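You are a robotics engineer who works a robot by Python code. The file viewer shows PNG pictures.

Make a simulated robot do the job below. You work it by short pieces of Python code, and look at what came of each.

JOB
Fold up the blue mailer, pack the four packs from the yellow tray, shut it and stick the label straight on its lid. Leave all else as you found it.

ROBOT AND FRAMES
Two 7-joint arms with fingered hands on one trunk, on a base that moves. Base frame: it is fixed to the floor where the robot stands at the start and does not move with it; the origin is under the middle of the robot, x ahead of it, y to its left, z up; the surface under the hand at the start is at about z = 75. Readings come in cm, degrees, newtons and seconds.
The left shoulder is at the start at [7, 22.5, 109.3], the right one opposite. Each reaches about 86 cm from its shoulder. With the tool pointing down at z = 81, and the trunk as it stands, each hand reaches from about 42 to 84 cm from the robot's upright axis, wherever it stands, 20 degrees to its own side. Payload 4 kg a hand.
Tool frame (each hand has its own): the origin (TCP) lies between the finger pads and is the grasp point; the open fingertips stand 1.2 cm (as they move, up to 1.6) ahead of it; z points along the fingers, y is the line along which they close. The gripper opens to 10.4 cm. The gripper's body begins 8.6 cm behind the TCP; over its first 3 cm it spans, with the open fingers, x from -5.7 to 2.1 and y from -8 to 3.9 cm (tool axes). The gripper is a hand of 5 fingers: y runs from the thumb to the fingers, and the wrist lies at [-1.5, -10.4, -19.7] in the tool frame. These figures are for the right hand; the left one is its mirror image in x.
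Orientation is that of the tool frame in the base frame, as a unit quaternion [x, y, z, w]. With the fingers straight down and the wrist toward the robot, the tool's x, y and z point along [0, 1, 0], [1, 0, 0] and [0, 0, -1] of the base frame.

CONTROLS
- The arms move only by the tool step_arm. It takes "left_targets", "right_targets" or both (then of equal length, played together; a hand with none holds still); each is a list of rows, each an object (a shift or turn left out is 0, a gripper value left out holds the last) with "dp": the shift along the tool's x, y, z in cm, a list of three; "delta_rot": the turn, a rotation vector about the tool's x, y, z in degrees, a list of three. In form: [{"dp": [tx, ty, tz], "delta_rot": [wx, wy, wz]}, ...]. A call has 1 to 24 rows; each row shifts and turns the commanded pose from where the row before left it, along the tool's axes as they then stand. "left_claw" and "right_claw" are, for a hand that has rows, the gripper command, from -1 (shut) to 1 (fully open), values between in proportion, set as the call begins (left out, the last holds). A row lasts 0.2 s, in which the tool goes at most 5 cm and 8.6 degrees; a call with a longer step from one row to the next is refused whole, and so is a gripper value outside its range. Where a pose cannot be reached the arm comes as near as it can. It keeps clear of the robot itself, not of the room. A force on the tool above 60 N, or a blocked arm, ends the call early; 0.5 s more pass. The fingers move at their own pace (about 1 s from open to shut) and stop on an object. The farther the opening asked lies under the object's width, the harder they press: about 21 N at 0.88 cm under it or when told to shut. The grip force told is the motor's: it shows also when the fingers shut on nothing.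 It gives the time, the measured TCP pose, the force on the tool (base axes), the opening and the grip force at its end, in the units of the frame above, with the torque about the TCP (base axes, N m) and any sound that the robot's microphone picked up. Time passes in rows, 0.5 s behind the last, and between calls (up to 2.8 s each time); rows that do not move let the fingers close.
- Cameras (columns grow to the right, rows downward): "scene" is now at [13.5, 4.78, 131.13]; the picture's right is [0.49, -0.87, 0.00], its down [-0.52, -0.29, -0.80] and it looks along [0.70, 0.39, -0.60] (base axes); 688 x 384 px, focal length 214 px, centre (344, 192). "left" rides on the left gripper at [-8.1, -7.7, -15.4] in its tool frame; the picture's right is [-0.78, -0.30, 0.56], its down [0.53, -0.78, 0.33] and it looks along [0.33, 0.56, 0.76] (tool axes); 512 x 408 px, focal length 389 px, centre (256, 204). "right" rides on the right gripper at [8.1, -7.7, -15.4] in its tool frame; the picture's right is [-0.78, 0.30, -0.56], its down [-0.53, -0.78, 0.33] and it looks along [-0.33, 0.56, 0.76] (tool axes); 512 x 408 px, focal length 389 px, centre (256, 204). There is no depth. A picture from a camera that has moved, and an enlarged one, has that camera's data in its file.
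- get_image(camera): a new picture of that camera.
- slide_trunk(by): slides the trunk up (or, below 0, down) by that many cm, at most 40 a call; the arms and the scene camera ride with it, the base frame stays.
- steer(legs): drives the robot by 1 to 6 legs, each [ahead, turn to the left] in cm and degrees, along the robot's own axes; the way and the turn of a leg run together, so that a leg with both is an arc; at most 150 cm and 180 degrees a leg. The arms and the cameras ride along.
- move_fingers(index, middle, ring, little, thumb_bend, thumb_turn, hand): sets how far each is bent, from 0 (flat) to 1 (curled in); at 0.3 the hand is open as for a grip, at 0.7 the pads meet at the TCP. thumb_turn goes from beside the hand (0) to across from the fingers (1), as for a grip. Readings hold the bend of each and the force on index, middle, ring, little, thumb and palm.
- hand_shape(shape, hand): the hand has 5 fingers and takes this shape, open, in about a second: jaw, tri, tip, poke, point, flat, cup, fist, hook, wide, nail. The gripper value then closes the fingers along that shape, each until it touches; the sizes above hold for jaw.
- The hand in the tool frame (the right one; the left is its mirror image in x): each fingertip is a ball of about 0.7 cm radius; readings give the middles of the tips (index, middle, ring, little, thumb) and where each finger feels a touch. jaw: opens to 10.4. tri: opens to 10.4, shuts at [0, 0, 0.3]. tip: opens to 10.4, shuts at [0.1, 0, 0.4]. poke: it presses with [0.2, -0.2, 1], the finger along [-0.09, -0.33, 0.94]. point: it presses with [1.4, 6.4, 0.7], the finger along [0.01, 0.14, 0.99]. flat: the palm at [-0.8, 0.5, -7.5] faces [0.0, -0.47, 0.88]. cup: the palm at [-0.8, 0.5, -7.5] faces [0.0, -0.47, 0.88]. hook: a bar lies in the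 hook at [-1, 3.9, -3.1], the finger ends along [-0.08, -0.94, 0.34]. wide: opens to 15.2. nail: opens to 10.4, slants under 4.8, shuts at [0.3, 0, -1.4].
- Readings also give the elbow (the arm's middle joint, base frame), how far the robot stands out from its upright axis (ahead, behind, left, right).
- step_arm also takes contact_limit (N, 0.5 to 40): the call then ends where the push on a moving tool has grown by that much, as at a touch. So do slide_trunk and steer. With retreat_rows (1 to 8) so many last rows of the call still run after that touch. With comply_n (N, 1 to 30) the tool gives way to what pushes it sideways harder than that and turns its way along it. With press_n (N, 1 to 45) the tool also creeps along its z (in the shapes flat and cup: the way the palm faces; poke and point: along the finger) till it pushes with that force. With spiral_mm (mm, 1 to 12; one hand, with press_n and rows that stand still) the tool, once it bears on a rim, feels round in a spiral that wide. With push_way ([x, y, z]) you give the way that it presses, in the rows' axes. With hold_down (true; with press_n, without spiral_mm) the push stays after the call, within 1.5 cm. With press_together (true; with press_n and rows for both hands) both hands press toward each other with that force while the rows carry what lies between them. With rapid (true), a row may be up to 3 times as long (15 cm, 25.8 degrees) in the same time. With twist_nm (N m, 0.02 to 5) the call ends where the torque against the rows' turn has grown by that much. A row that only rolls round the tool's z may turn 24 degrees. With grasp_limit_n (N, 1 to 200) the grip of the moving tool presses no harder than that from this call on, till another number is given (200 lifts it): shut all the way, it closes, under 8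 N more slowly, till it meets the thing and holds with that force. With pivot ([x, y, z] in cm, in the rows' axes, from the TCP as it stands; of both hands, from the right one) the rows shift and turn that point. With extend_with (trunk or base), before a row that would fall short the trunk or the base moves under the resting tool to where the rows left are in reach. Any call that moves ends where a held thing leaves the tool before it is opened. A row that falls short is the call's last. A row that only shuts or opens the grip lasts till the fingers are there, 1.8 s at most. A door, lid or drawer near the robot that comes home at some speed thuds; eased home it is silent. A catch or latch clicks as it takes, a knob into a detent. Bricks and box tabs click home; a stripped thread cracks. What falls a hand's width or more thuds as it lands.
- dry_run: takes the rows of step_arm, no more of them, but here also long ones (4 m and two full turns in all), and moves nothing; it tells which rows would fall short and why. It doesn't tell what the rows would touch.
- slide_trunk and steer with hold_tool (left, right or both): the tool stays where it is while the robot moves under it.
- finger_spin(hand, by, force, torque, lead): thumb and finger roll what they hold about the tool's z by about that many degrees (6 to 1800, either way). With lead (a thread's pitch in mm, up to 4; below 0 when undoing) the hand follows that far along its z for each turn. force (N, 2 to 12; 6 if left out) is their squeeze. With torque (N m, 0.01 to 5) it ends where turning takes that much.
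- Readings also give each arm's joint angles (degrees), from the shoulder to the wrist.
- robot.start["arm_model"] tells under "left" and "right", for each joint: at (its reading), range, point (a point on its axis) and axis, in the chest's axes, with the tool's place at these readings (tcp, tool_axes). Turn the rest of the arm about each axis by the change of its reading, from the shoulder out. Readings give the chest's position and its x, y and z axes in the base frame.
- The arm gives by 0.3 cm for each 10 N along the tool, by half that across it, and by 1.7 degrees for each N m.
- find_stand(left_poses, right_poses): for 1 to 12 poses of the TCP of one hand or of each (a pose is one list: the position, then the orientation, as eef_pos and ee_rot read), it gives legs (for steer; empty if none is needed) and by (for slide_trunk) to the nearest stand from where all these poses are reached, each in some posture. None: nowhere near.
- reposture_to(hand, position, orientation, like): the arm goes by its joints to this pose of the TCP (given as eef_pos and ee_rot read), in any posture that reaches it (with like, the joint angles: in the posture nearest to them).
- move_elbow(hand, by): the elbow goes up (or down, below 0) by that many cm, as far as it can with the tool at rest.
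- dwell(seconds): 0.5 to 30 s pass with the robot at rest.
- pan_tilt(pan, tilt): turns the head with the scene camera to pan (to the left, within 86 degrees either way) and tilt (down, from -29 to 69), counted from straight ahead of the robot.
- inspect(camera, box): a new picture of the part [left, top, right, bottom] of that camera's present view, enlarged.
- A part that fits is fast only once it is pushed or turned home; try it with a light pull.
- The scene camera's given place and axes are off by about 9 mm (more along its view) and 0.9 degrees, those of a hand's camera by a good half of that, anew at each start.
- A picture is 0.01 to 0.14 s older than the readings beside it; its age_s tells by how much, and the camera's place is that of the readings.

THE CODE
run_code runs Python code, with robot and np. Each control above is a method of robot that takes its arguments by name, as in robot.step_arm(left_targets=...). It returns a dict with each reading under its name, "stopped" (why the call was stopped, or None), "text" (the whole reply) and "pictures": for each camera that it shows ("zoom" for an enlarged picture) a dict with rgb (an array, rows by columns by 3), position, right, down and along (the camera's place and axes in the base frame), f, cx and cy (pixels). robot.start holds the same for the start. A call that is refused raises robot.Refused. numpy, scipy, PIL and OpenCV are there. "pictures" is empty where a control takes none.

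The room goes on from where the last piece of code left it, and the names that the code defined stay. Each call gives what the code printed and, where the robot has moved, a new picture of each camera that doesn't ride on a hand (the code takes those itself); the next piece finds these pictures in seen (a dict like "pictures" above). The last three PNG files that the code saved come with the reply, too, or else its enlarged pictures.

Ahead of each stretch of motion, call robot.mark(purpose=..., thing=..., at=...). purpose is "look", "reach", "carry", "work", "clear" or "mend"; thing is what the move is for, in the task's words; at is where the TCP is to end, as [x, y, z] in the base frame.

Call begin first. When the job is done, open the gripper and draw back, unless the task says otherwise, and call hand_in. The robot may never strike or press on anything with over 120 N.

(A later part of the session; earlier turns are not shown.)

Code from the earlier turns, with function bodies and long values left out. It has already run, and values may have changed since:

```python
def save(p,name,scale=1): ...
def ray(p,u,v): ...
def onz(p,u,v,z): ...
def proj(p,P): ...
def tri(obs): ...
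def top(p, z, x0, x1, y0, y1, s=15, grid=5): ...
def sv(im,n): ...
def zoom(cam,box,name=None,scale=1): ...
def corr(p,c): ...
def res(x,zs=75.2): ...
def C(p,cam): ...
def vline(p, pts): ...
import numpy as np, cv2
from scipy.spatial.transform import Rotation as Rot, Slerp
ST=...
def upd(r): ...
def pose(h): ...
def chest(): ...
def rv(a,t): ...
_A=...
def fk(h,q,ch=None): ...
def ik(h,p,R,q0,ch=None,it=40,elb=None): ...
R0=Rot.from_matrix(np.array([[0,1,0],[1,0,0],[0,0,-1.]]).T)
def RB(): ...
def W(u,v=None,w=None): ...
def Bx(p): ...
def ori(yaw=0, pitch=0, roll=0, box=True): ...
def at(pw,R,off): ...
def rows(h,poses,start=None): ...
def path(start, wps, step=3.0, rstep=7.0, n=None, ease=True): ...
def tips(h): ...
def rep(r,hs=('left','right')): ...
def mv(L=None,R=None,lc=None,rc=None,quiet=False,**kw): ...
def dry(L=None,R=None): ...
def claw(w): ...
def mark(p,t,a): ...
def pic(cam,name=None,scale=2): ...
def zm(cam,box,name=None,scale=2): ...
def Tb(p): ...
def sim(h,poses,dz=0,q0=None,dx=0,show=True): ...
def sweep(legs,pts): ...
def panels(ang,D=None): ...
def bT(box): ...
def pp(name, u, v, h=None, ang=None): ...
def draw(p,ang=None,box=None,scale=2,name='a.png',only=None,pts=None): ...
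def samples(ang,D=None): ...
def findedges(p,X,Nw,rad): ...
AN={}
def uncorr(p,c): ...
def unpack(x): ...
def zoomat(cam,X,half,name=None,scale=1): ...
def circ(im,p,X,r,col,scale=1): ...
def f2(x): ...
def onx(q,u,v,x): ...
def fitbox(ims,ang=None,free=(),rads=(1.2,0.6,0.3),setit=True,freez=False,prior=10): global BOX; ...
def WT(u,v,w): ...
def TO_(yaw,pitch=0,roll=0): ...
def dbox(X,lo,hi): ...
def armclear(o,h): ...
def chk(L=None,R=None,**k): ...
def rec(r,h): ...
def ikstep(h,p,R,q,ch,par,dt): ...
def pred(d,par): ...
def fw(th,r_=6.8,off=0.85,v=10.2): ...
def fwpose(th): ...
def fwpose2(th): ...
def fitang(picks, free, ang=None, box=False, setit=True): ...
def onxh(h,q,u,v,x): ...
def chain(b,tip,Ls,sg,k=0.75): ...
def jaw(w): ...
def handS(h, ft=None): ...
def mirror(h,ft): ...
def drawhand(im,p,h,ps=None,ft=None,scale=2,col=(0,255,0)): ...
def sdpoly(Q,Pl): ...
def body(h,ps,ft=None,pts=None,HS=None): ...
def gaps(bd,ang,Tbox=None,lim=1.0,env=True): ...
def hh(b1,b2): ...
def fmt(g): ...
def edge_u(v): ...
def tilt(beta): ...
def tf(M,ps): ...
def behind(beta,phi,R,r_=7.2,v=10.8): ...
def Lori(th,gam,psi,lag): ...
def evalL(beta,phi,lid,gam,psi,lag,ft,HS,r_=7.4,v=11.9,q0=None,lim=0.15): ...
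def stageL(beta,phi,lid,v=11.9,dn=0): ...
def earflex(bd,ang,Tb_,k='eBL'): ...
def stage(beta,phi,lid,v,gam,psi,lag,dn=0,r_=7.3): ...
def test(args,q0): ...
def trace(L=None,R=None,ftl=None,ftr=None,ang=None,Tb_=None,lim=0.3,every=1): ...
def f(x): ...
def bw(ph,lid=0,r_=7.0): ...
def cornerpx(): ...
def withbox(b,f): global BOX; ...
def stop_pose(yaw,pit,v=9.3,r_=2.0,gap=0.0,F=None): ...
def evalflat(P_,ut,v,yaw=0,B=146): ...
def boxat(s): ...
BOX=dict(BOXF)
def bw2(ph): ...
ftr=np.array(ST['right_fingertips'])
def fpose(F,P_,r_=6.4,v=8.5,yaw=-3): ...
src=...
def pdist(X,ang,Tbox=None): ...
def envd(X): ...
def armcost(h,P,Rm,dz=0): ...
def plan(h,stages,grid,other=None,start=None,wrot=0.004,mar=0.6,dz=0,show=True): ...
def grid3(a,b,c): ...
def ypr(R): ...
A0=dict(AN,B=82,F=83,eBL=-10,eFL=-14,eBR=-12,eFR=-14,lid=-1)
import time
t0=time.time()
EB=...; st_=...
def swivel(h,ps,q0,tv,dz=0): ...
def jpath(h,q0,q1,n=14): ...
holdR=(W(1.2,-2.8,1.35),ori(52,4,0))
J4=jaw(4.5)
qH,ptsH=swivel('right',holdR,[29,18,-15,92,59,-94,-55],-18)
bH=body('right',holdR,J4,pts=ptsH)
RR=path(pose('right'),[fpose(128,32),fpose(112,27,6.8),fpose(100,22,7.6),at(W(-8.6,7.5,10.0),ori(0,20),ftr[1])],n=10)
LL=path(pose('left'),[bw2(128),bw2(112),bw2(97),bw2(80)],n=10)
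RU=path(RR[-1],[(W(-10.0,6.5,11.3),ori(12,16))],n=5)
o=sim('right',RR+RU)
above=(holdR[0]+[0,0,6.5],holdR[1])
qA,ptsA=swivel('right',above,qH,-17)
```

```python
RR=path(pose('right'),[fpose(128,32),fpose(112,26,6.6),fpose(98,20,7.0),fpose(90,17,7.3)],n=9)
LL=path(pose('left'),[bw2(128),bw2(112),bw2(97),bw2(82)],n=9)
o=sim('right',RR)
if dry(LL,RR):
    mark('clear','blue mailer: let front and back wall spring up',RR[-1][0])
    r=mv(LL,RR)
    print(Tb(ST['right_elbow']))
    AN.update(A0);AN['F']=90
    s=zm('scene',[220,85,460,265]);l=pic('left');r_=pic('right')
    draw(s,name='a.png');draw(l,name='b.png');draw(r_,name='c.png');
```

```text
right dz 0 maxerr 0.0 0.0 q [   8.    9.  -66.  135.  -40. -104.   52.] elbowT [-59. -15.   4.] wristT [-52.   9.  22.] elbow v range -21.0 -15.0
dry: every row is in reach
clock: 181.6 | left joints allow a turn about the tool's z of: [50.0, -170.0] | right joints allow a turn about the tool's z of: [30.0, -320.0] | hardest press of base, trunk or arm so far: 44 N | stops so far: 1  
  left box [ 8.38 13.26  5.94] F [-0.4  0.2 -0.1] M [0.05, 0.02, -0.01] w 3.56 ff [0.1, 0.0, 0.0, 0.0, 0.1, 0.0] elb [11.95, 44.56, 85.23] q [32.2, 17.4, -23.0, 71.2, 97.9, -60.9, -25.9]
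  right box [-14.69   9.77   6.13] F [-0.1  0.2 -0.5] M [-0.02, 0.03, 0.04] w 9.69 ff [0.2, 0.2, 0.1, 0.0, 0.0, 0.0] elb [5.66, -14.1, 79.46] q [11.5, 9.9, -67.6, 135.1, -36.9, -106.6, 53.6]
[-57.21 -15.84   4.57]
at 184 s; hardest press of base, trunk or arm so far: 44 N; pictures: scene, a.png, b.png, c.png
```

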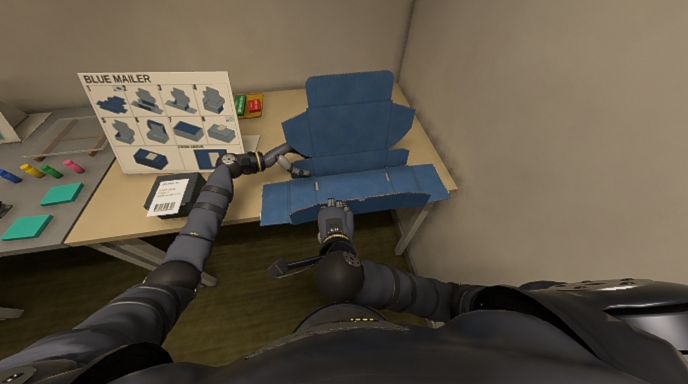

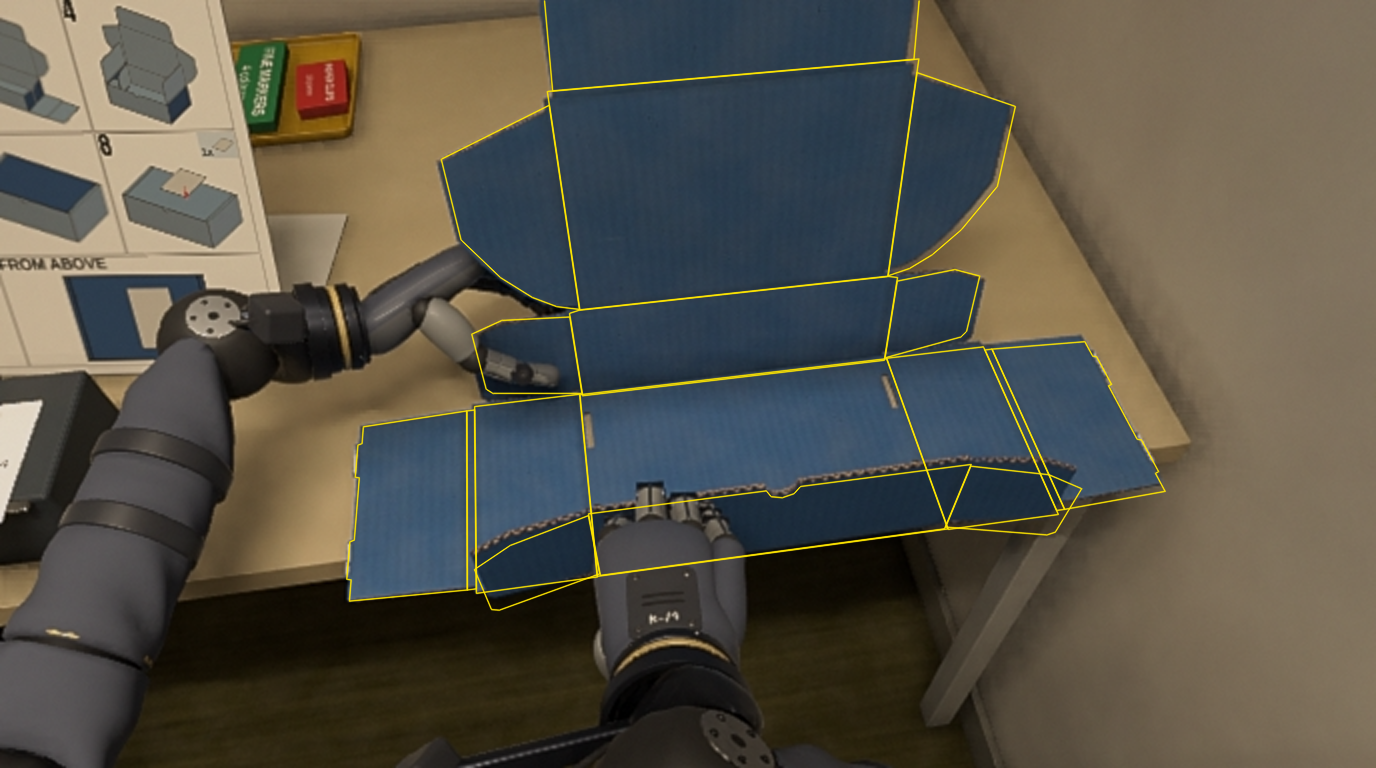

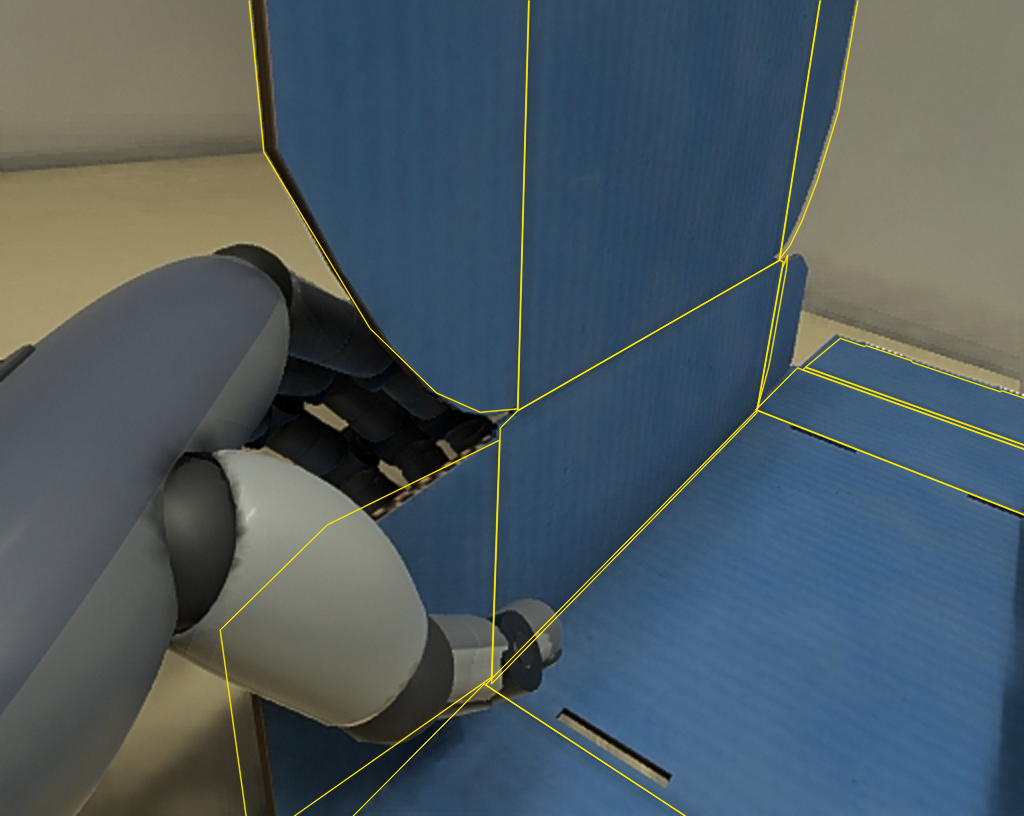

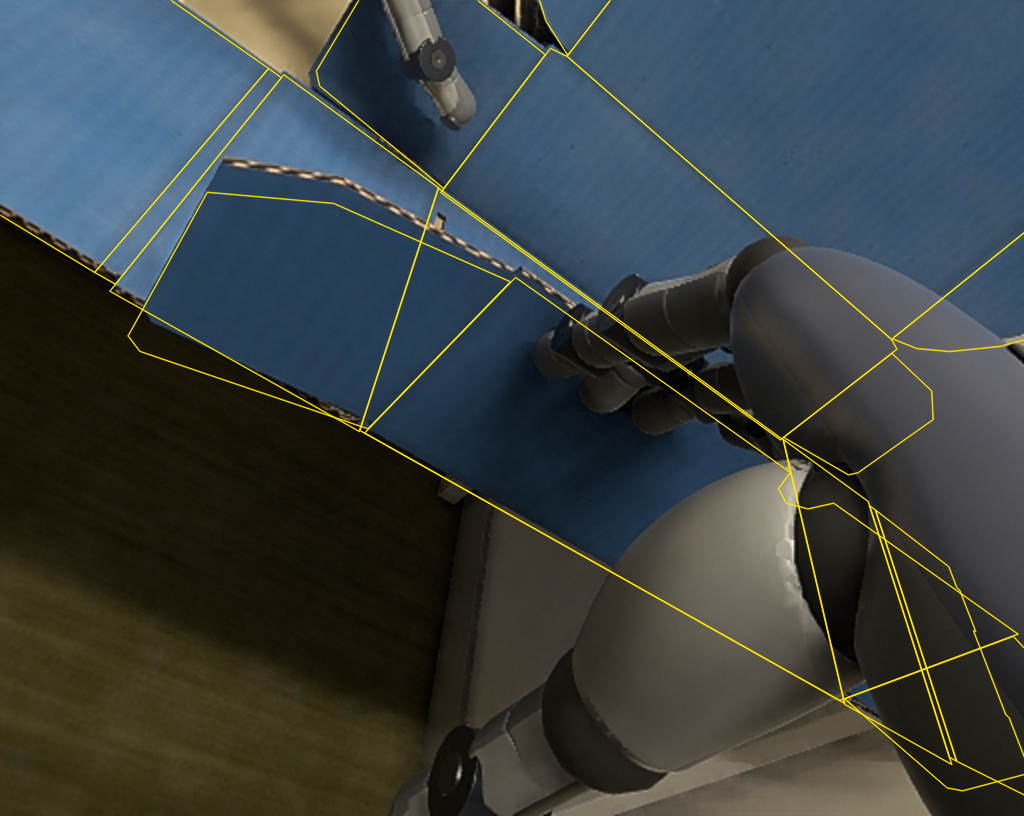

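```python
picks=[(s,440,160,'dL',29,18.71),(s,1013,106,'dR',29,-18.71),(s,350,601,'inL',-7.53,29.32),(s,363,427,'inL',7.53,29.32),(s,1160,487,'inR',-7.53,-29.32),(s,1084,337,'inR',7.53,-29.32),
(l,563,712,'base',6.0,11.955),(l,669,778,'base',2.62,11.955),(l,824,437,'base',4.31,-11.955),(l,516,409,'lid',16.55,11.57),(r_,521,269,'F',-16.22,12.34),(r_,225,159,'eFL',-14.44,19.91),(r_,312,80,'eBL',8.65,19.8),(s,1074,468,'eFR',-14.44,-19.91),(s,984,280,'eBR',14.44,-19.91)]
AN.update(eFL=-4,eFR=-4,eBL=-4,eBR=-4)
fitang(picks,['B','lid','F','eBL','eFL','eFR','eBR'],box=True)
print(BOX,Tb(BOX['c']),AN)
holdR=(W(1.2,-2.8,1.35),ori(52,4,0));qH,ptsH=swivel('right',holdR,qH,-18);bH=body('right',holdR,J4,pts=ptsH)
RU=path(pose('right'),[(W(-13.2,9.0,9.6),ori(0,15)),(W(-9.5,6.5,11.4),ori(10,13)),(W(-5.5,4,11.3),ori(20,11))],n=10)
o=sim('right',RU);print(np.array([x[0] for x in o])[:,[3,5]].round(0).T)
for i,ps in enumerate(RU): print(i,fmt(gaps(body('right',ps,jaw(max(4.5,9.7-1.8*i))),AN,lim=1.0)))
above=(holdR[0]+[0,0,3.0],holdR[1]);qA,ptsA=swivel('right',above,qH,-17)
for ps,pts in jpath('right',o[-1][0],qA,8): print(Bx(ps[0]).round(1),Tb(pts[3]).round(0),fmt(gaps(body('right',ps,J4,pts=pts),AN,lim=2)))
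wd=4.8;FL=mirror('left',jaw(wd))
def earB(e,rho,ypr_,r0=3.0,gap=0): 
    return at(W(pp('eBL',8.2+r0,12.34+rho,-0.78-gap,dict(AN,eBL=e))),ori(*ypr_),FL[4])
pre=earB(AN['eBL'],6.2,(-42,6,-52),gap=1.0)
pl=pose('left');back=-pl[1].apply([0,0,1])
LW=path(pl,[(pl[0]+RB().apply([0,5,0.3]),pl[1]),at(W(7.5,22.3,5.2),ori(-38,14,-52),FL[4]),at(W(10.8,21.6,3.8),ori(-42,8,-52),FL[4]),pre],n=14)
trace(LW,None,ftl=FL,lim=0.6);chk(LW);
```

```text
{'B': np.float64(83.1), 'lid': np.float64(-1.6), 'F': np.float64(93.3), 'eBL': np.float64(-4.2), 'eFL': np.float64(-5.5), 'eFR': np.float64(-5.9), 'eBR': np.float64(-4.9)} shift [ 0.21 -0.01  0.38] res cm [ 0.03  0.    0.08 -0.08  0.08  0.03  0.04  0.03  0.27  0.03 -0.14  0.17 -0.2   0.05 -0.11  0.15 -0.21  0.26 -0.01  0.03 -0.05  0.    0.06  0.03 -0.05 -0.06
  0.12 -0.05 -0.01  0.01]
{'c': array([40.05,  4.86, 74.89]), 'yaw': np.float64(5.915008007816692)} [-21.13  -0.32   0.  ] {'F': np.float64(93.26247343063332), 'B': np.float64(83.12306732323717), 'lid': np.float64(-1.6257616118539169), 'eFL': np.float64(-5.493389098407745), 'eBL': np.float64(-4.206185317601542), 'dL': np.float64(-0.7371828486843043), 'eBR': np.float64(-4.936255261850186), 'eFR': np.float64(-5.879486460969464)}
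right dz 0 maxerr 0.0 0.0 q [ 17.  12. -30. 136.   9. -97.  18.] elbowT [-53. -18.   6.] wristT [-39.  -3.  29.] elbow v range -18.0 -13.0
[[ 136.  137.  139.  140.  141.  141.  140.  138.  137.  136.]
 [-106. -106. -107. -106. -105. -103. -101.  -99.  -98.  -97.]]
0 F/index:0.7 F/middle:0.7 F/ring:0.9
1 
2 
3 
4 
5 
6 
7 
8 
9 
[-5.5  4.  11.3] [-53. -18.   6.] F/thumb:1.3
[-4.3  3.  10. ] [-53. -18.   6.] F/thumb:0.4
[-3.2  2.   8.8] [-53. -18.   6.] F/thumb:1.0
[-2.2  1.   7.7] [-53. -18.   6.] F/thumb:1.4
[-1.3 -0.1  6.7] [-52. -17.   6.] 
[-0.4 -1.   5.9] [-52. -17.   6.] 
[ 0.4 -1.9  5.1] [-52. -17.   6.] 
[ 1.2 -2.8  4.4] [-52. -17.   6.] B/little:1.5 lid/little:1.6
left dz 0 maxerr 0.0 0.0 q [ 56.  11. -30.  30.  97. -78. -34.] elbowT [-36.  38.  19.] wristT [-5. 36. 13.] elbow v range 38.0 45.0
   0  L: B/index:0.3
   1  L: B/index:0.2 eBL/index:0.1
   2  L: eBL/index:0.0
   3  L: eBL/index:0.0 STAND/forearm:2.7
   4  L: eBL/index:0.1 STAND/forearm:2.3
   5  L: eBL/index:0.5 STAND/forearm:2.3
   6  L: STAND/forearm:2.7
   9  L: CARD/palm:2.3 CARD/wrist:2.7
   10  L: CARD/forearm:2.8 CARD/palm:2.2 CARD/wrist:1.9
   11  L: CARD/forearm:2.5 CARD/palm:3.0 CARD/wrist:1.8
   12  L: CARD/forearm:2.4 CARD/wrist:2.0
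   13  L: CARD/forearm:2.4 CARD/wrist:2.0
left dz 0 maxerr 0.0 0.0 q [ 56.  11. -30.  30.  97. -78. -34.] elbowT [-36.  38.  19.] wristT [-5. 36. 13.] elbow v range 38.0 45.0
    left clear {'wall': 61.6, 'table': 6.5, 'stand': 1.7, 'card': 2.2}
at 184 s; hardest press of base, trunk or arm so far: 44 N; pictures: none, as the robot has not moved
```

```python
holdR=(W(0.5,-2.8,1.35),ori(52,4,0));qH,ptsH=swivel('right',holdR,qH,-18);bH=body('right',holdR,J4,pts=ptsH)
pre=earB(AN['eBL'],6.0,(-20,10,-52),gap=1.1)
LW=path(pl,[(pl[0]+RB().apply([0.7,4.8,0.3]),pl[1]),at(W(7.3,22.0,5.2),ori(-26,16,-52),FL[4]),at(W(10.6,21.3,3.9),ori(-21,11,-52),FL[4]),pre],n=13)
trace(LW,None,ftl=FL,lim=0.6);chk(LW);
RU=path(pose('right'),[(W(-13.2,9.0,9.6),ori(0,15)),(W(-9.5,6.5,11.5),ori(10,13)),(W(-5.0,3.7,11.3),ori(21,11))],n=13)
if dry(LW,RU):
    mark('reach','blue mailer: back left ear, and the base to hold it',LW[-1][0])
    r=mv(LW,RU,lc=claw(wd),rc=claw(4.5))
    print(Tb(ST['right_elbow']))
    q0=np.array(ST['right_joint angles']);above=(holdR[0]+[0,0,2.2],holdR[1]);qA,ptsA=swivel('right',above,qH,-17)
    for ps,pts in jpath('right',q0,qA,8): print(Bx(ps[0]).round(1),Tb(pts[3]).round(0),fmt(gaps(body('right',ps,pts=pts),AN,lim=2)))
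    s=zm('scene',[220,85,460,265]);l=pic('left');r_=pic('right')
    draw(s,name='a.png');draw(l,name='b.png');draw(r_,name='c.png');
```

```text
left dz 0 maxerr 0.0 0.0 q [ 37.  20. -25.  65.  89. -55. -10.] elbowT [-44.  43.  12.] wristT [-13.  37.  13.] elbow v range 42.0 46.0
   0  L: B/index:0.4
   1  L: B/index:0.5 eBL/index:0.5
   2  L: eBL/index:0.6
   3  L: STAND/forearm:2.7
   4  L: STAND/forearm:2.2
   5  L: STAND/forearm:2.0
   6  L: STAND/forearm:2.2
   7  L: STAND/forearm:2.5
   8  L: STAND/forearm:2.6
   9  L: STAND/forearm:2.6
   10  L: STAND/forearm:2.9
   12  L: eBL/thumb:0.3
left dz 0 maxerr 0.0 0.0 q [ 37.  20. -25.  65.  89. -55. -10.] elbowT [-44.  43.  12.] wristT [-13.  37.  13.] elbow v range 42.0 46.0
    left clear {'wall': 61.6, 'table': 6.5, 'stand': 1.5, 'card': 8.0}
dry: every row is in reach
clock: 189.8 | left joints allow a turn about the tool's z of: [40.0, -130.0] | right joints allow a turn about the tool's z of: [50.0, -240.0] | hardest press of base, trunk or arm so far: 44 N | stops so far: 1  
  left box [13.98 17.72  3.66] F [0.4 0.4 0.5] M [0.02, -0.04, 0.01] w 4.78 ff [0.0, 0.0, 0.0, 0.0, 0.1, 0.0] elb [13.89, 45.92, 87.15] q [36.8, 19.5, -24.5, 64.8, 88.5, -55.2, -10.5]
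  right box [-4.78  3.78 11.23] F [-0.2  0.7 -0.4] M [0.01, 0.0, 0.02] w 4.42 ff [0.0, 0.0, 0.0, 0.1, 0.0, 0.0] elb [12.57, -20.13, 82.98] q [22.8, 20.5, -34.9, 134.7, 14.6, -93.8, 27.0]
[-50.92 -22.51   8.09]
[-4.9  3.8 11.4] [-51. -23.   8.] F/thumb:1.6
[-3.8  2.7 10.4] [-51. -22.   8.] F/thumb:1.2
[-2.7  1.7  9.3] [-51. -21.   7.] F/thumb:1.7
[-1.8  0.7  8.3] [-52. -20.   7.] F/thumb:1.7
[-1.1 -0.3  7.1] [-52. -19.   7.] 
[-0.4 -1.2  6. ] [-52. -19.   6.] 
[ 0.1 -2.   4.8] [-52. -18.   6.] 
[ 0.5 -2.8  3.6] [-53. -17.   6.]
at 190 s; hardest press of base, trunk or arm so far: 44 N; pictures: scene, a.png, b.png, c.png
```

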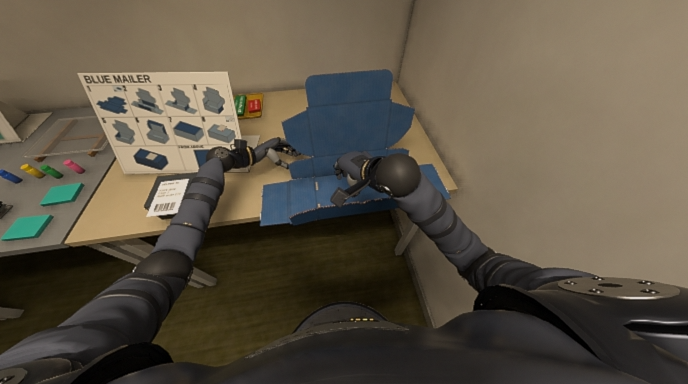

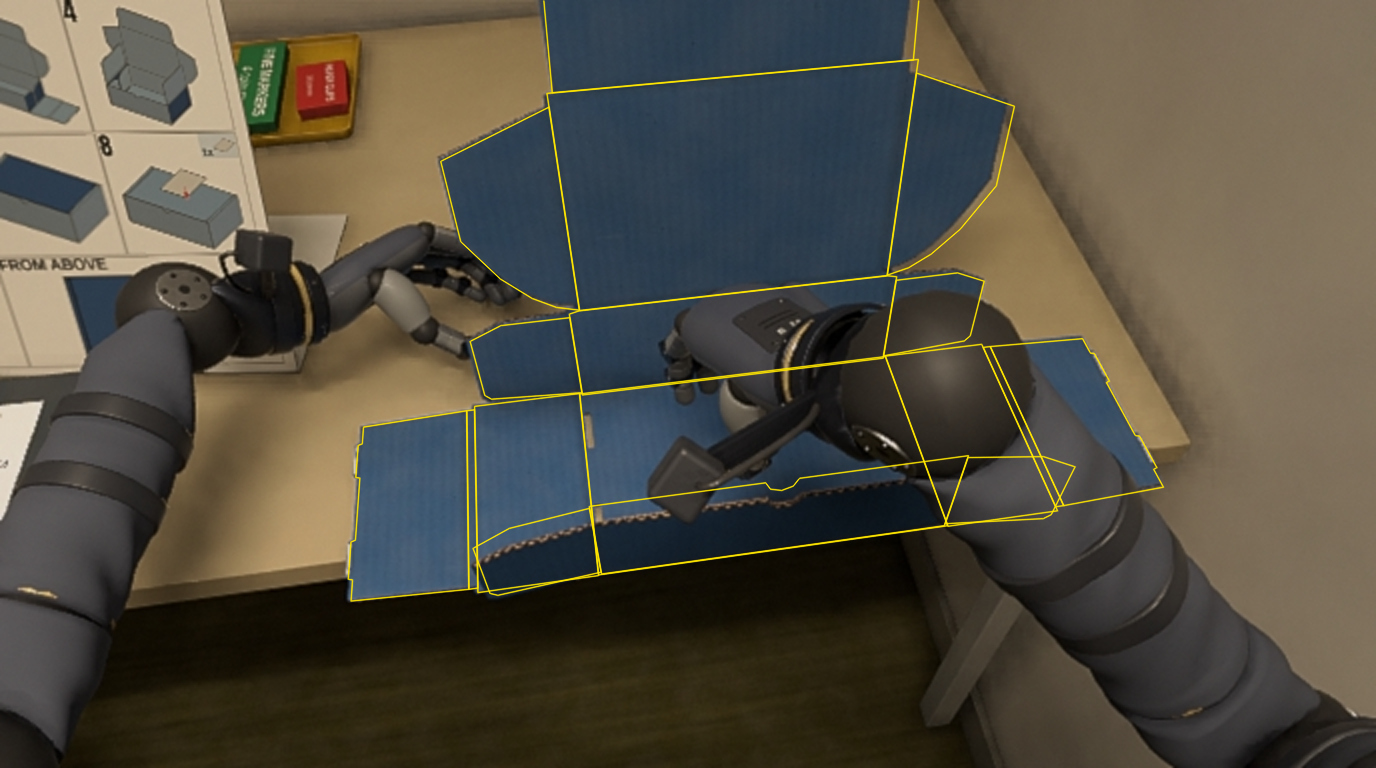

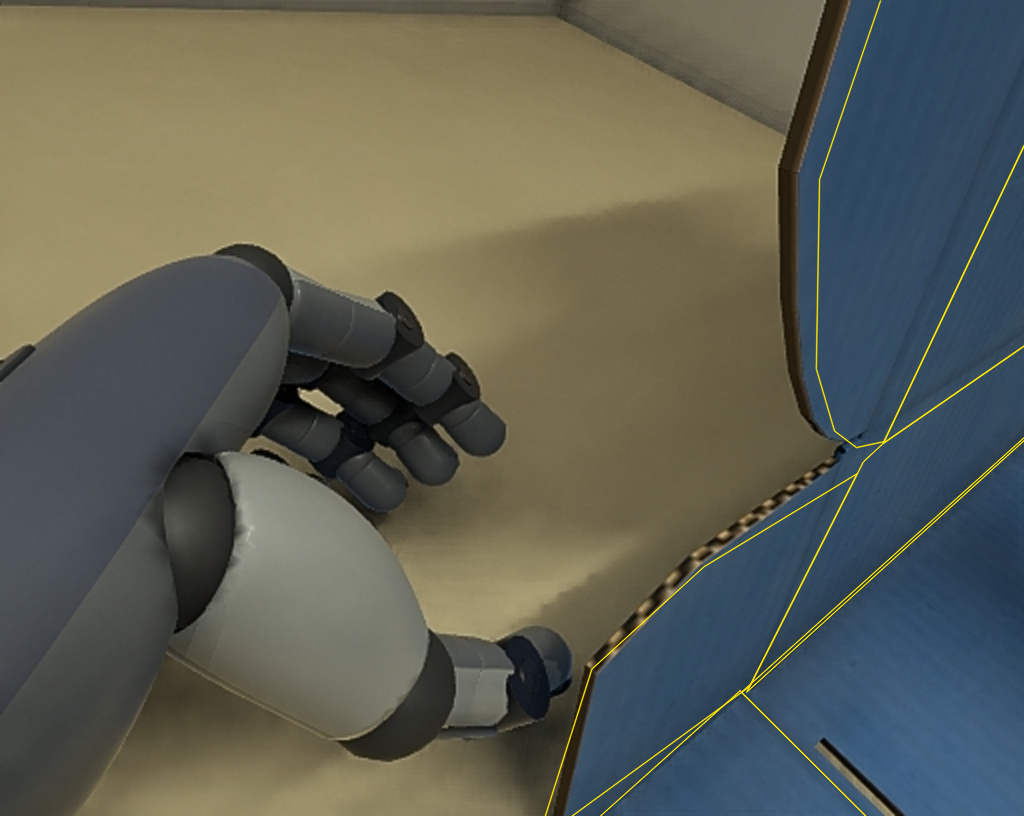

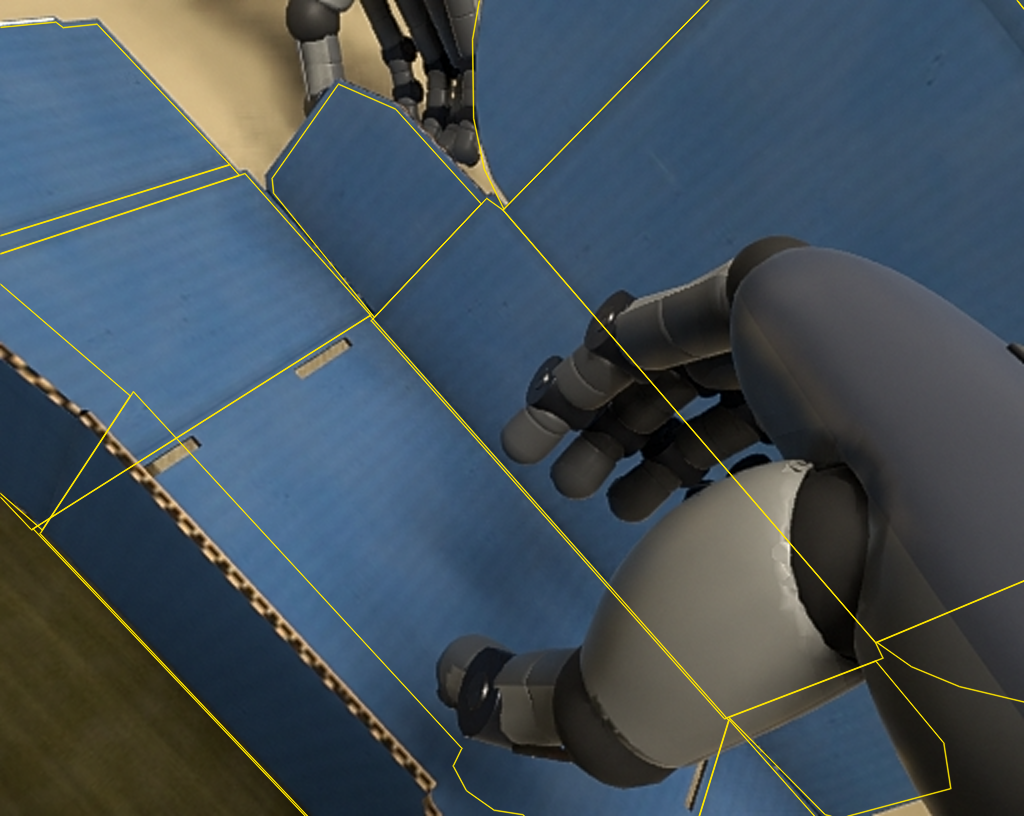

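```python
AN.update(F=86,B=82)
mark('reach','blue mailer: hold the base down',holdR[0])
above=(holdR[0]+[0,0,1.6],holdR[1]);qA,ptsA=swivel('right',above,qH,-17)
r=upd(robot.reposture_to(hand='right',position=[float(x) for x in above[0]],orientation=[float(x) for x in above[1].as_quat()],like=[float(x) for x in qA]))
rep(r,['right'])
p0=pose('right')
r=mv(None,[(p0[0]-[0,0,d],p0[1]) for d in(0.4,0.7,0.8,0.8,0.8,0.8)],press_n=18,hold_down=True)
print(Tb(ST['right_elbow']),Bx(tips('right')).round(2))
bH=body('right',pose('right'),pts=fk('right',ST['right_joint angles'])[2])
seq=[(AN['eBL'],6.0,(-20,10,-52)),(20,6.0,(-18,9,-53)),(45,5.8,(-14,7,-54)),(70,5.5,(-8,5,-55)),(92,5.1,(0,3,-56)),(112,5.0,(6,2,-58)),(130,5,(10,2,-59)),(146,5,(12,2,-60))]
EB=[earB(*a) for a in seq]
for a,ps in zip(seq,EB):
    o=sim('left',[ps],show=False);b=body('left',ps,FL,pts=o[-1][3]);print(a[0],Bx(ps[0]+ps[1].apply(FL))[[4,0,2]].round(1).tolist(),fmt(gaps(b,dict(AN,eBL=a[0]),lim=0.8)),hh(b,bH))
```

```text
clock: 191.6 | hardest press of base, trunk or arm so far: 44 N | stops so far: 1  
  right box [ 0.36 -2.88  2.97] F [-0.3 -0.2 -0.2] M [-0.03, 0.01, 0.0] w 4.42 ff [0.0, 0.0, 0.0, 0.0, 0.0, 0.0] elb [10.38, -15.6, 80.69] q [17.7, 10.8, -6.6, 108.9, 40.7, -91.5, -32.9]
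clock: 193.0 | left_mean force: [-0.29, 0.03, -0.04] | right_mean force: [-1.19, -1.35, 19.82] | right_still pressing with: 18 | right_touch: [-, -, -, -, [0.42, -3.53, 1.25]] | right joints allow a turn about the tool's z of: [60.0, -180.0] | hardest press of base, trunk or arm so far: 44 N | stops so far: 1  
  right box [ 0.53 -2.75  1.69] F [-1.4 -1.1 18.7] M [-0.54, 0.43, -0.03] w 4.49 ff [0.1, 0.0, 0.0, 0.0, 19.0, 0.0] elb [10.01, -15.82, 80.72] q [17.3, 10.9, -7.5, 107.4, 39.8, -89.8, -33.4]
[-53.04 -17.98   5.83] [[ 1.91 -0.11  1.38]
 [ 3.25 -1.18  1.48]
 [ 4.59 -2.21  1.83]
 [ 5.79 -2.77  3.13]
 [-1.38 -5.14  1.25]]
-4.206185317601542 [[9.9, 18.3, 2.9], [15.5, 15.7, 4.3], [16.7, 17.8, 2.0]] eBL/thumb:-0.7 ('thumb', 'middle', 17.4)
20 [[7.4, 18.3, 3.2], [13.0, 16.0, 4.6], [14.2, 18.1, 2.2]] eBL/thumb:0.0 ('index', 'middle', 16.4)
45 [[5.2, 17.0, 3.5], [11.0, 15.1, 4.7], [11.9, 17.3, 2.2]] eBL/thumb:0.0 ('index', 'middle', 14.7)
70 [[3.8, 15.0, 3.7], [9.8, 13.7, 4.7], [10.4, 15.9, 2.2]] eBL/thumb:0.0 ('thumb', 'index', 12.9)
92 [[3.5, 13.0, 3.8], [9.7, 12.6, 4.5], [9.9, 14.8, 1.9]] B/index:0.2 eBL/index:0.2 eBL/thumb:0.0 ('thumb', 'index', 10.9)
112 [[3.7, 11.3, 3.7], [9.9, 11.5, 4.4], [9.9, 13.6, 1.7]] B/index:0.4 B/middle:0.5 eBL/index:0.5 eBL/middle:0.5 eBL/thumb:0.0 ('thumb', 'index', 9.2)
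130 [[4.3, 9.8, 3.7], [10.5, 10.5, 4.3], [10.3, 12.5, 1.6]] eBL/thumb:0.0 TABLE/little:0.5 ('thumb', 'index', 7.8)
146 [[5.1, 8.7, 3.5], [11.3, 9.6, 4.2], [11.0, 11.6, 1.5]] eBL/thumb:0.0 TABLE/little:0.3 ('thumb', 'index', 7.0)
at 193 s; hardest press of base, trunk or arm so far: 44 N; pictures: scene
```

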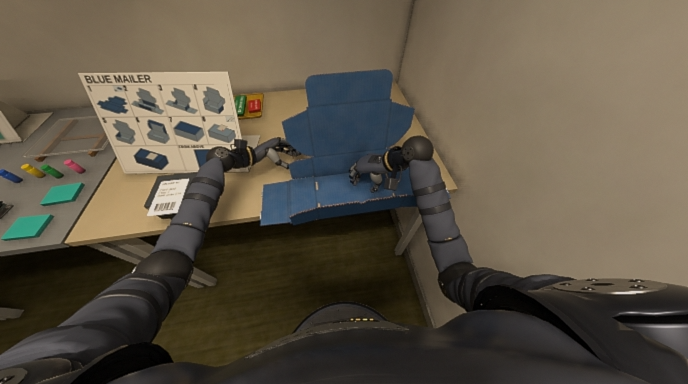

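```python
p0=pose('right');th=tips('right')[4]
def turn(ps,c,rvec):
    Q=Rot.from_rotvec(rvec);return (c+Q.apply(ps[0]-c),Q*ps[1])
ax=p0[1].apply([1,0,0])
Rr=[turn(p0,th,ax*np.radians(a)) for a in(1.2,2.4,3.2,3.2,3.2)]
print(Bx(Rr[-1][0]+Rr[-1][1].apply(np.array(ST['right_fingertips']))).round(2))
mark('work','blue mailer: hold the base down',Rr[-1][0])
r=mv(None,Rr,keep='r',press_n=22,hold_down=True)
FL3=mirror('left',jaw(3.2))
def earB3(e,rho,ypr_,r0=3.2): return at(W(pp('eBL',8.2+r0,12.34+rho,-0.78,dict(AN,eBL=e))),ori(*ypr_),FL3[4])
for a in((135,4.8,(8,2,-62)),(146,5,(10,2,-62)),(150,5,(10,2,-62))):
    ps=earB3(*a);o=sim('left',[ps],show=False);b=body('left',ps,FL3,pts=o[-1][3]);print(a[0],Bx(ps[0]).round(1),Bx(ps[0]+ps[1].apply(FL3))[[4,0,2]].round(1).tolist(),fmt(gaps(b,dict(AN,eBL=a[0]),lim=0.8)))
print(Bx(EB[5][0]))
```

```text
[[ 1.91 -0.12  1.05]
 [ 3.25 -1.18  1.14]
 [ 4.6  -2.19  1.49]
 [ 5.85 -2.7   2.78]
 [-1.38 -5.14  1.25]]
clock: 194.2 | left_mean force: [-0.03, -0.04, -0.09] | right_mean force: [-0.85, -0.74, 21.42] | right_still pressing with: 22 | right_touch: [-, -, -, -, [0.49, -3.45, 1.15]] | right joints allow a turn about the tool's z of: [60.0, -170.0] | hardest press of base, trunk or arm so far: 44 N | stops so far: 1  
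  right box [ 0.52 -2.63  1.62] F [-0.9 -0.7 24.2] M [-0.62, 0.57, 0.0] w 4.49 ff [0.1, 0.0, 0.0, 0.0, 24.2, 0.0] elb [11.08, -15.75, 81.19] q [18.9, 10.9, -9.3, 106.3, 38.0, -91.8, -32.2]
135 [ 6.9 10.4  4.2] [[4.7, 9.6, 3.8], [9.3, 9.8, 4.4], [9.2, 11.8, 1.6]] B/index:-0.3 B/middle:-0.1 B/ring:0.0 eBL/index:0.0 eBL/middle:0.7 eBL/ring:0.2 eBL/thumb:0.0 SL/little:0.4 TABLE/little:0.4
146 [7.4 9.6 4.1] [[5.2, 8.7, 3.7], [9.8, 9.1, 4.4], [9.6, 11.0, 1.6]] base/little:0.7 B/index:0.2 B/little:0.4 B/middle:0.3 B/ring:0.4 eBL/index:0.3 eBL/little:0.4 eBL/thumb:0.0 SL/little:0.6 TABLE/little:0.3
150 [7.6 9.3 4.1] [[5.4, 8.4, 3.7], [10.0, 8.9, 4.3], [9.9, 10.8, 1.5]] B/index:0.4 B/little:0.5 B/middle:0.6 B/ring:0.7 eBL/index:0.4 eBL/little:0.5 eBL/thumb:0.0 SL/little:0.7 TABLE/little:0.3
[ 6.75 12.08  4.16]
at 194 s; hardest press of base, trunk or arm so far: 44 N; pictures: scene
```

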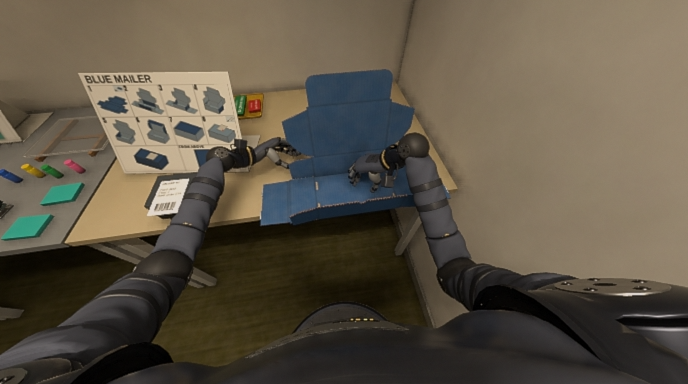

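```python
seq=[(20,6.0,(-18,9,-53)),(45,5.8,(-14,7,-54)),(70,5.5,(-8,5,-55)),(92,5.1,(0,3,-56)),(112,5.0,(6,2,-58)),(128,5,(9,2,-59))]
EB=[earB(*a,r0=3.3) for a in seq]
L1=path(pose('left'),EB,step=1.3,rstep=5,n=15)
L2=path(L1[-1],[earB3(140,5,(10,2,-61),3.5),earB3(149,5,(10,2,-61),3.5)],n=5)
chk(L1+L2)
if dry(L1+L2):
    mark('work','blue mailer: fold the back left ear in',L2[-1][0])
    r=mv(L1)
    if not r['stopped']: r=mv(L2+[L2[-1]]*2,lc=claw(3.2))
    an=dict(AN,eBL=147)
    s=zm('scene',[220,85,460,265]);l=pic('left');r_=pic('right')
    draw(s,an,name='a.png');draw(l,an,name='b.png');draw(r_,an,name='c.png');
```

```text
left dz 0 maxerr 0.0 0.0 q [ 14.  10. -24.  99.  32. -40.  53.] elbowT [-54.  38.   5.] wristT [-27.  25.  12.] elbow v range 38.0 46.0
    left clear {'wall': 54.8, 'table': 7.5, 'stand': 3.1, 'card': 8.3}
dry: every row is in reach
clock: 198.4 | left_touch: [-, -, -, -, [-0.33, -2.96, 0.85]] | right_still pressing with: 22 | right_touch: [-, -, -, -, [0.36, -3.44, 1.1]] | left joints allow a turn about the tool's z of: [20.0, -80.0] | hardest press of base, trunk or arm so far: 44 N | stops so far: 1  
  left box [ 7.2  10.81  4.37] F [-0.9 -0.   1.8] M [-0.03, 0.03, -0.01] w 4.78 ff [0.1, 0.1, 0.0, 0.0, 0.9, 0.0] elb [3.58, 41.56, 80.27] q [14.2, 13.2, -24.3, 100.3, 33.8, -41.8, 52.8]
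clock: 200.3 | left_mean force: [0.18, 1.12, -0.1] | left_touch: [[-0.59, 1.56, 0.18], -, [2.64, 1.13, -0.07], -, [-0.08, -1.51, 0.7]] | right_mean force: [-1.55, -1.66, 23.35] | right_still pressing with: 22 | right_touch: [[0.99, 3.07, 1.22], -, -, -, [0.43, -3.37, 1.12]] | left joints allow a turn about the tool's z of: [30.0, -70.0] | hardest press of base, trunk or arm so far: 44 N | stops so far: 1  
  left box [7.61 9.45 4.42] F [1.3 0.8 0.3] M [-0.06, 0.0, -0.01] w 2.78 ff [1.1, 0.0, 0.5, 0.0, 0.9, 0.0] elb [3.97, 41.55, 80.66] q [15.4, 13.6, -27.7, 98.8, 31.0, -38.1, 58.4]
at 200 s; hardest press of base, trunk or arm so far: 44 N; pictures: scene, a.png, b.png, c.png
```

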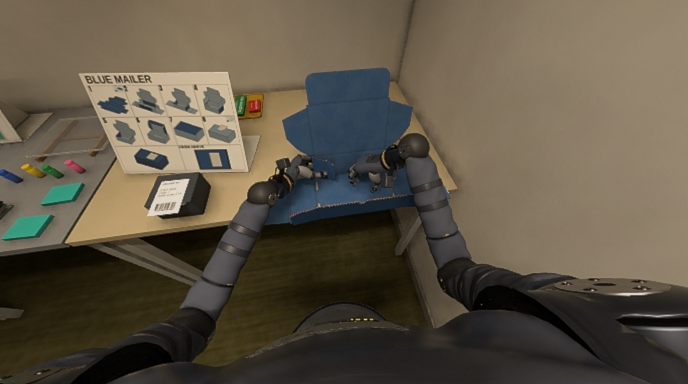

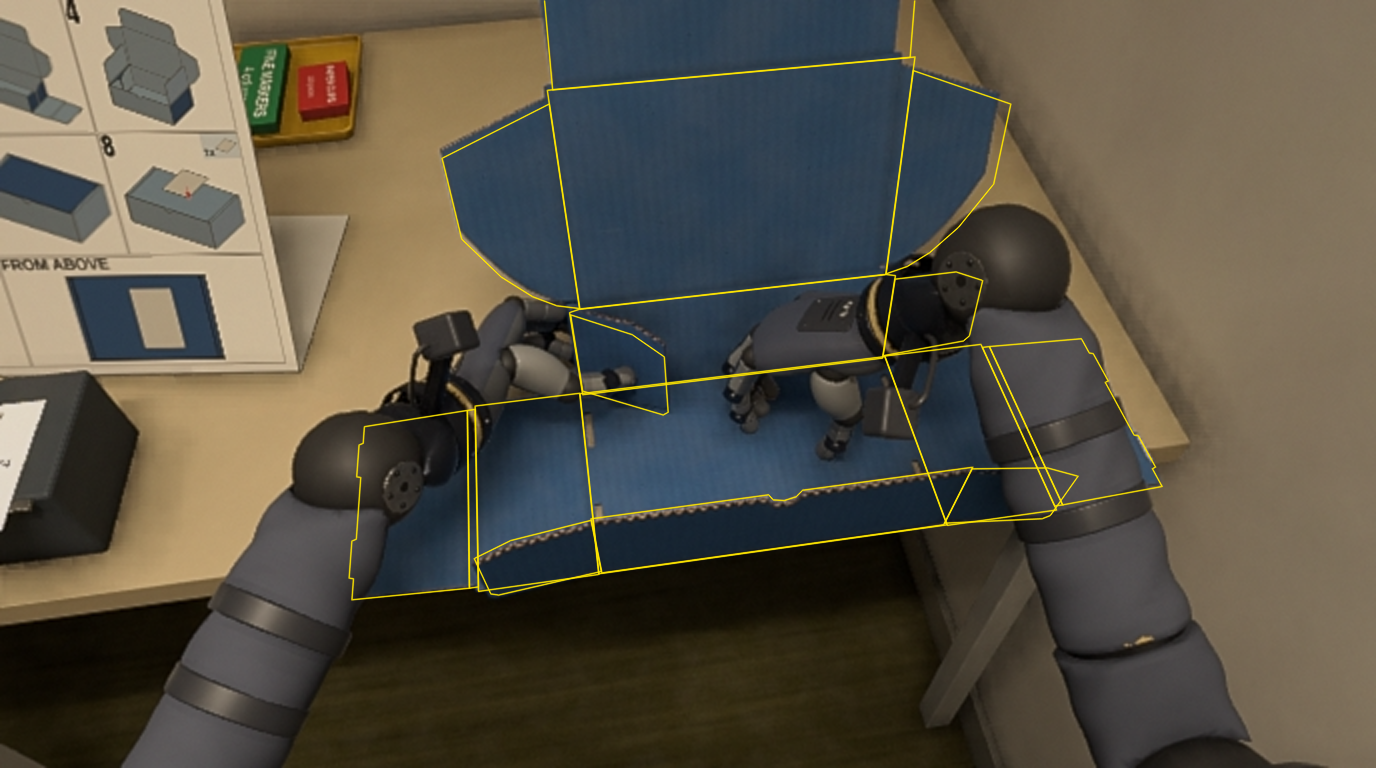

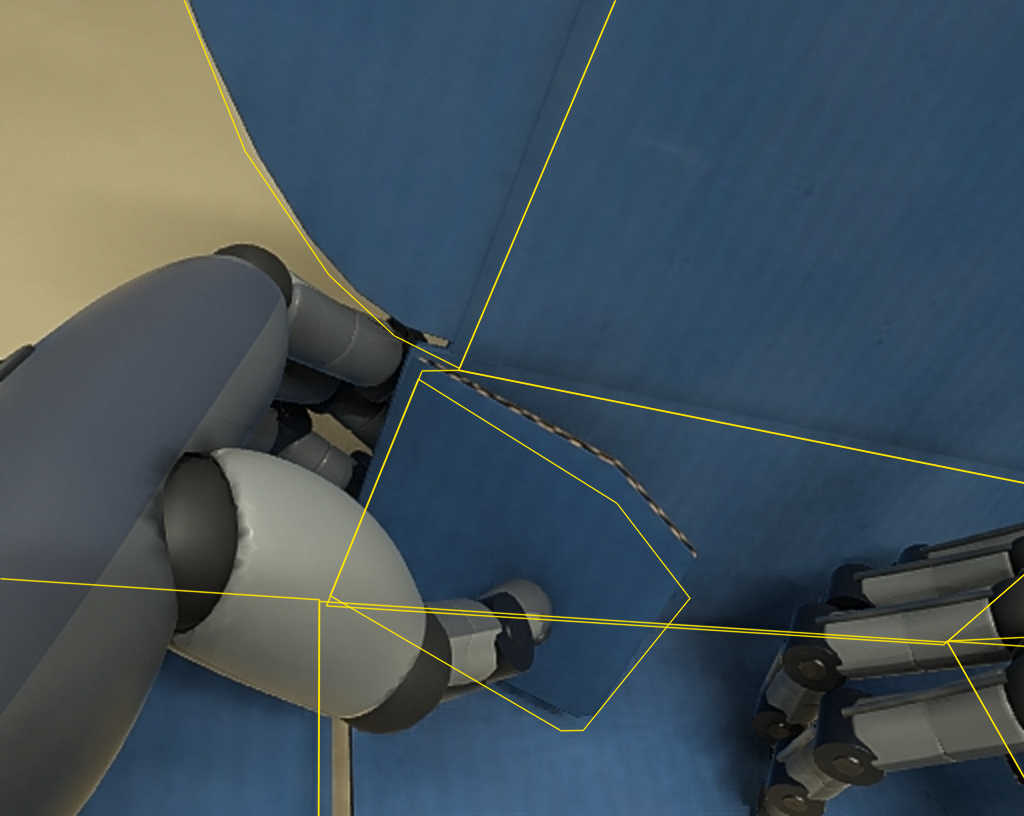

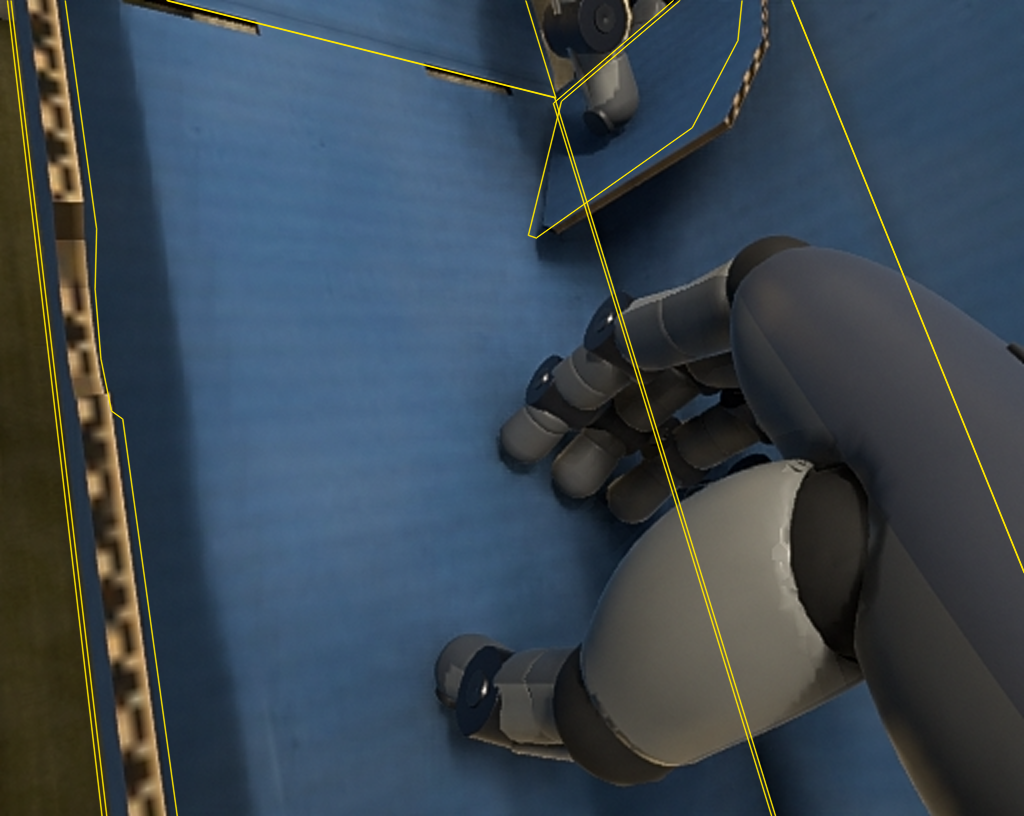

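```python
picks=[(s,441,150,'dL',29,18.71),(s,998,95,'dR',29,-18.71),(s,363,427,'inL',7.53,29.32),(s,1073,338,'inR',7.53,-29.32),(r_,470,80,'base',4.31,11.955),(r_,195,15,'base',-4.31,11.955),
(l,452,343,'lid',16.55,11.57),(l,696,555,'eBL',14.44,19.91),(r_,728,124,'eBL',14.44,19.91),(s,785,501,'F',-15.2,0),(s,481,560,'eFL',-14.44,19.91),(l,342,719,'base',6.0,11.955)]
AN['eBL']=150
fitang(picks,['B','F','eBL'],box=True);print(BOX,Tb(BOX['c']))
bH=body('right',pose('right'),pts=fk('right',ST['right_joint angles'])[2])
A1=dict(AN,eBL=88,B=82)
for wd in(4.8,):
  for r0 in(3.0,4.0):
    print('--- w',wd,'r0',r0)
    st_=[dict(ang=dict(A1,eFL=e),X=pp('eFL',-8.2-r0,12.34+rho,-0.75,dict(A1,eFL=e)),w=w_,on=['eFL','F'] if e>140 else ['eFL'],tip=0,touch=[0,1,2,4] if e>140 else [0,1,2]) for e,rho,w_ in((-5,6.2,wd),(20,6,wd),(45,5.8,wd),(70,5.4,wd),(92,4.8,wd),(112,4.8,wd),(128,5,wd),(148,5,3.2))]
    EF,Gs=plan('left',st_,grid3(range(-60,31,10),range(-10,51,10),range(-80,1,10)),other=bH,start=pose('left')[1])
    print([Bx(p+R.apply(mirror('left',jaw(s_['w']))[4])).round(1).tolist() for (p,R),s_ in zip(EF,st_)][-4:])
    chk(EF);
```

```text
{'B': np.float64(77.5), 'F': np.float64(86.6), 'eBL': np.float64(151.2)} shift [0.01 0.07 0.59] res cm [-0.05 -0.08 -0.08 -0.17 -0.03  0.29  0.45 -0.11 -0.24  0.29 -0.38  0.29 -0.13  0.23 -0.26  0.14 -0.19  0.28 -0.02 -0.05 -0.4   0.08 -0.14 -0.9 ]
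{'c': array([40.07,  4.93, 74.89]), 'yaw': np.float64(6.507524844525489)} [-21.11  -0.25   0.  ]
--- w 4.8 r0 3.0
0 [ 30.  20. -50.] c 0.0 [-9.7 18.4  3. ] eFL/index:0.1 eFL/middle:0.1 ('index', 'index', 20.0)
1 [ 20.  20. -40.] c 0.0 [-7.1 18.3  3.2] eFL/index:0.1 ('index', 'index', 18.4)
2 [ 10.  10. -40.] c 0.0 [-4.9 17.   3.3] eFL/index:0.1 ('index', 'index', 16.3)
3 [ 10.  10. -40.] c 0.0 [-3.6 15.   3.4] eFL/index:0.1 ('index', 'index', 13.9)
4 [ 10.  10. -40.] c 0.1 [-3.6 13.   3.4] eFL/index:0.1 ('index', 'index', 12.1)
5 [ 10.  10. -40.] c 0.0 [-3.6 11.3  3.4] eFL/index:0.1 ('index', 'index', 10.7)
6 [ 10.  10. -40.] c 0.0 [-3.9  9.9  3.3] eFL/index:0.1 ('index', 'index', 9.7)
7 [ 10.  10. -40.] c 0.0 [-5.   8.5  3.3] eFL/index:0.1 ('index', 'index', 9.3)
[[-9.7, 12.5, 2.0], [-9.7, 10.8, 2.0], [-10.0, 9.4, 2.0], [-9.6, 8.3, 2.2]]
left dz 0 maxerr 0.0 0.0 q [ -9.   6. -32. 127.  -8. -56.  56.] elbowT [-68.  36.   3.] wristT [-44.  20.  15.] elbow v range 32.0 44.0
    left clear {'wall': 49.7, 'table': 19.2, 'stand': 22.8, 'card': 35.5}
--- w 4.8 r0 4.0
0 [ 30.  10. -60.] c 0.5 [-9.8 18.4  4. ] eFL/index:0.1 eFL/middle:0.1 ('index', 'index', 19.9)
1 [ 30.  10. -60.] c 0.2 [-7.2 18.3  4.1] eFL/index:0.1 ('index', 'index', 18.4)
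2 [ 20.  10. -50.] c 0.0 [-4.9 17.   4.3] eFL/index:0.1 ('index', 'index', 16.2)
3 [ 10.  10. -50.] c 0.0 [-3.7 15.   4.4] eFL/index:0.1 ('index', 'index', 13.8)
4 [ 10.  10. -50.] c 0.2 [-3.6 13.   4.4] eFL/index:0.1 ('index', 'index', 12.0)
5 [ 10.  10. -50.] c 0.0 [-3.7 11.3  4.4] eFL/index:0.1 ('index', 'index', 10.6)
6 [ 10.  10. -50.] c 0.0 [-4.   9.9  4.3] eFL/index:0.1 ('index', 'index', 9.6)
7 [ 10.  10. -50.] c 0.0 [-5.1  8.5  4.3] F/thumb:0.4 eFL/index:0.1 ('index', 'index', 9.3)
[[-9.7, 12.4, 2.9], [-9.8, 10.7, 2.9], [-10.1, 9.3, 2.9], [-9.6, 8.2, 3.1]]
left dz 0 maxerr 0.0 0.0 q [-11.  10. -30. 126.   1. -45.  58.] elbowT [-69.  38.   4.] wristT [-44.  22.  13.] elbow v range 35.0 45.0
    left clear {'wall': 52.0, 'table': 18.2, 'stand': 21.2, 'card': 34.4}
at 200 s; hardest press of base, trunk or arm so far: 44 N; pictures: none, as the robot has not moved
```

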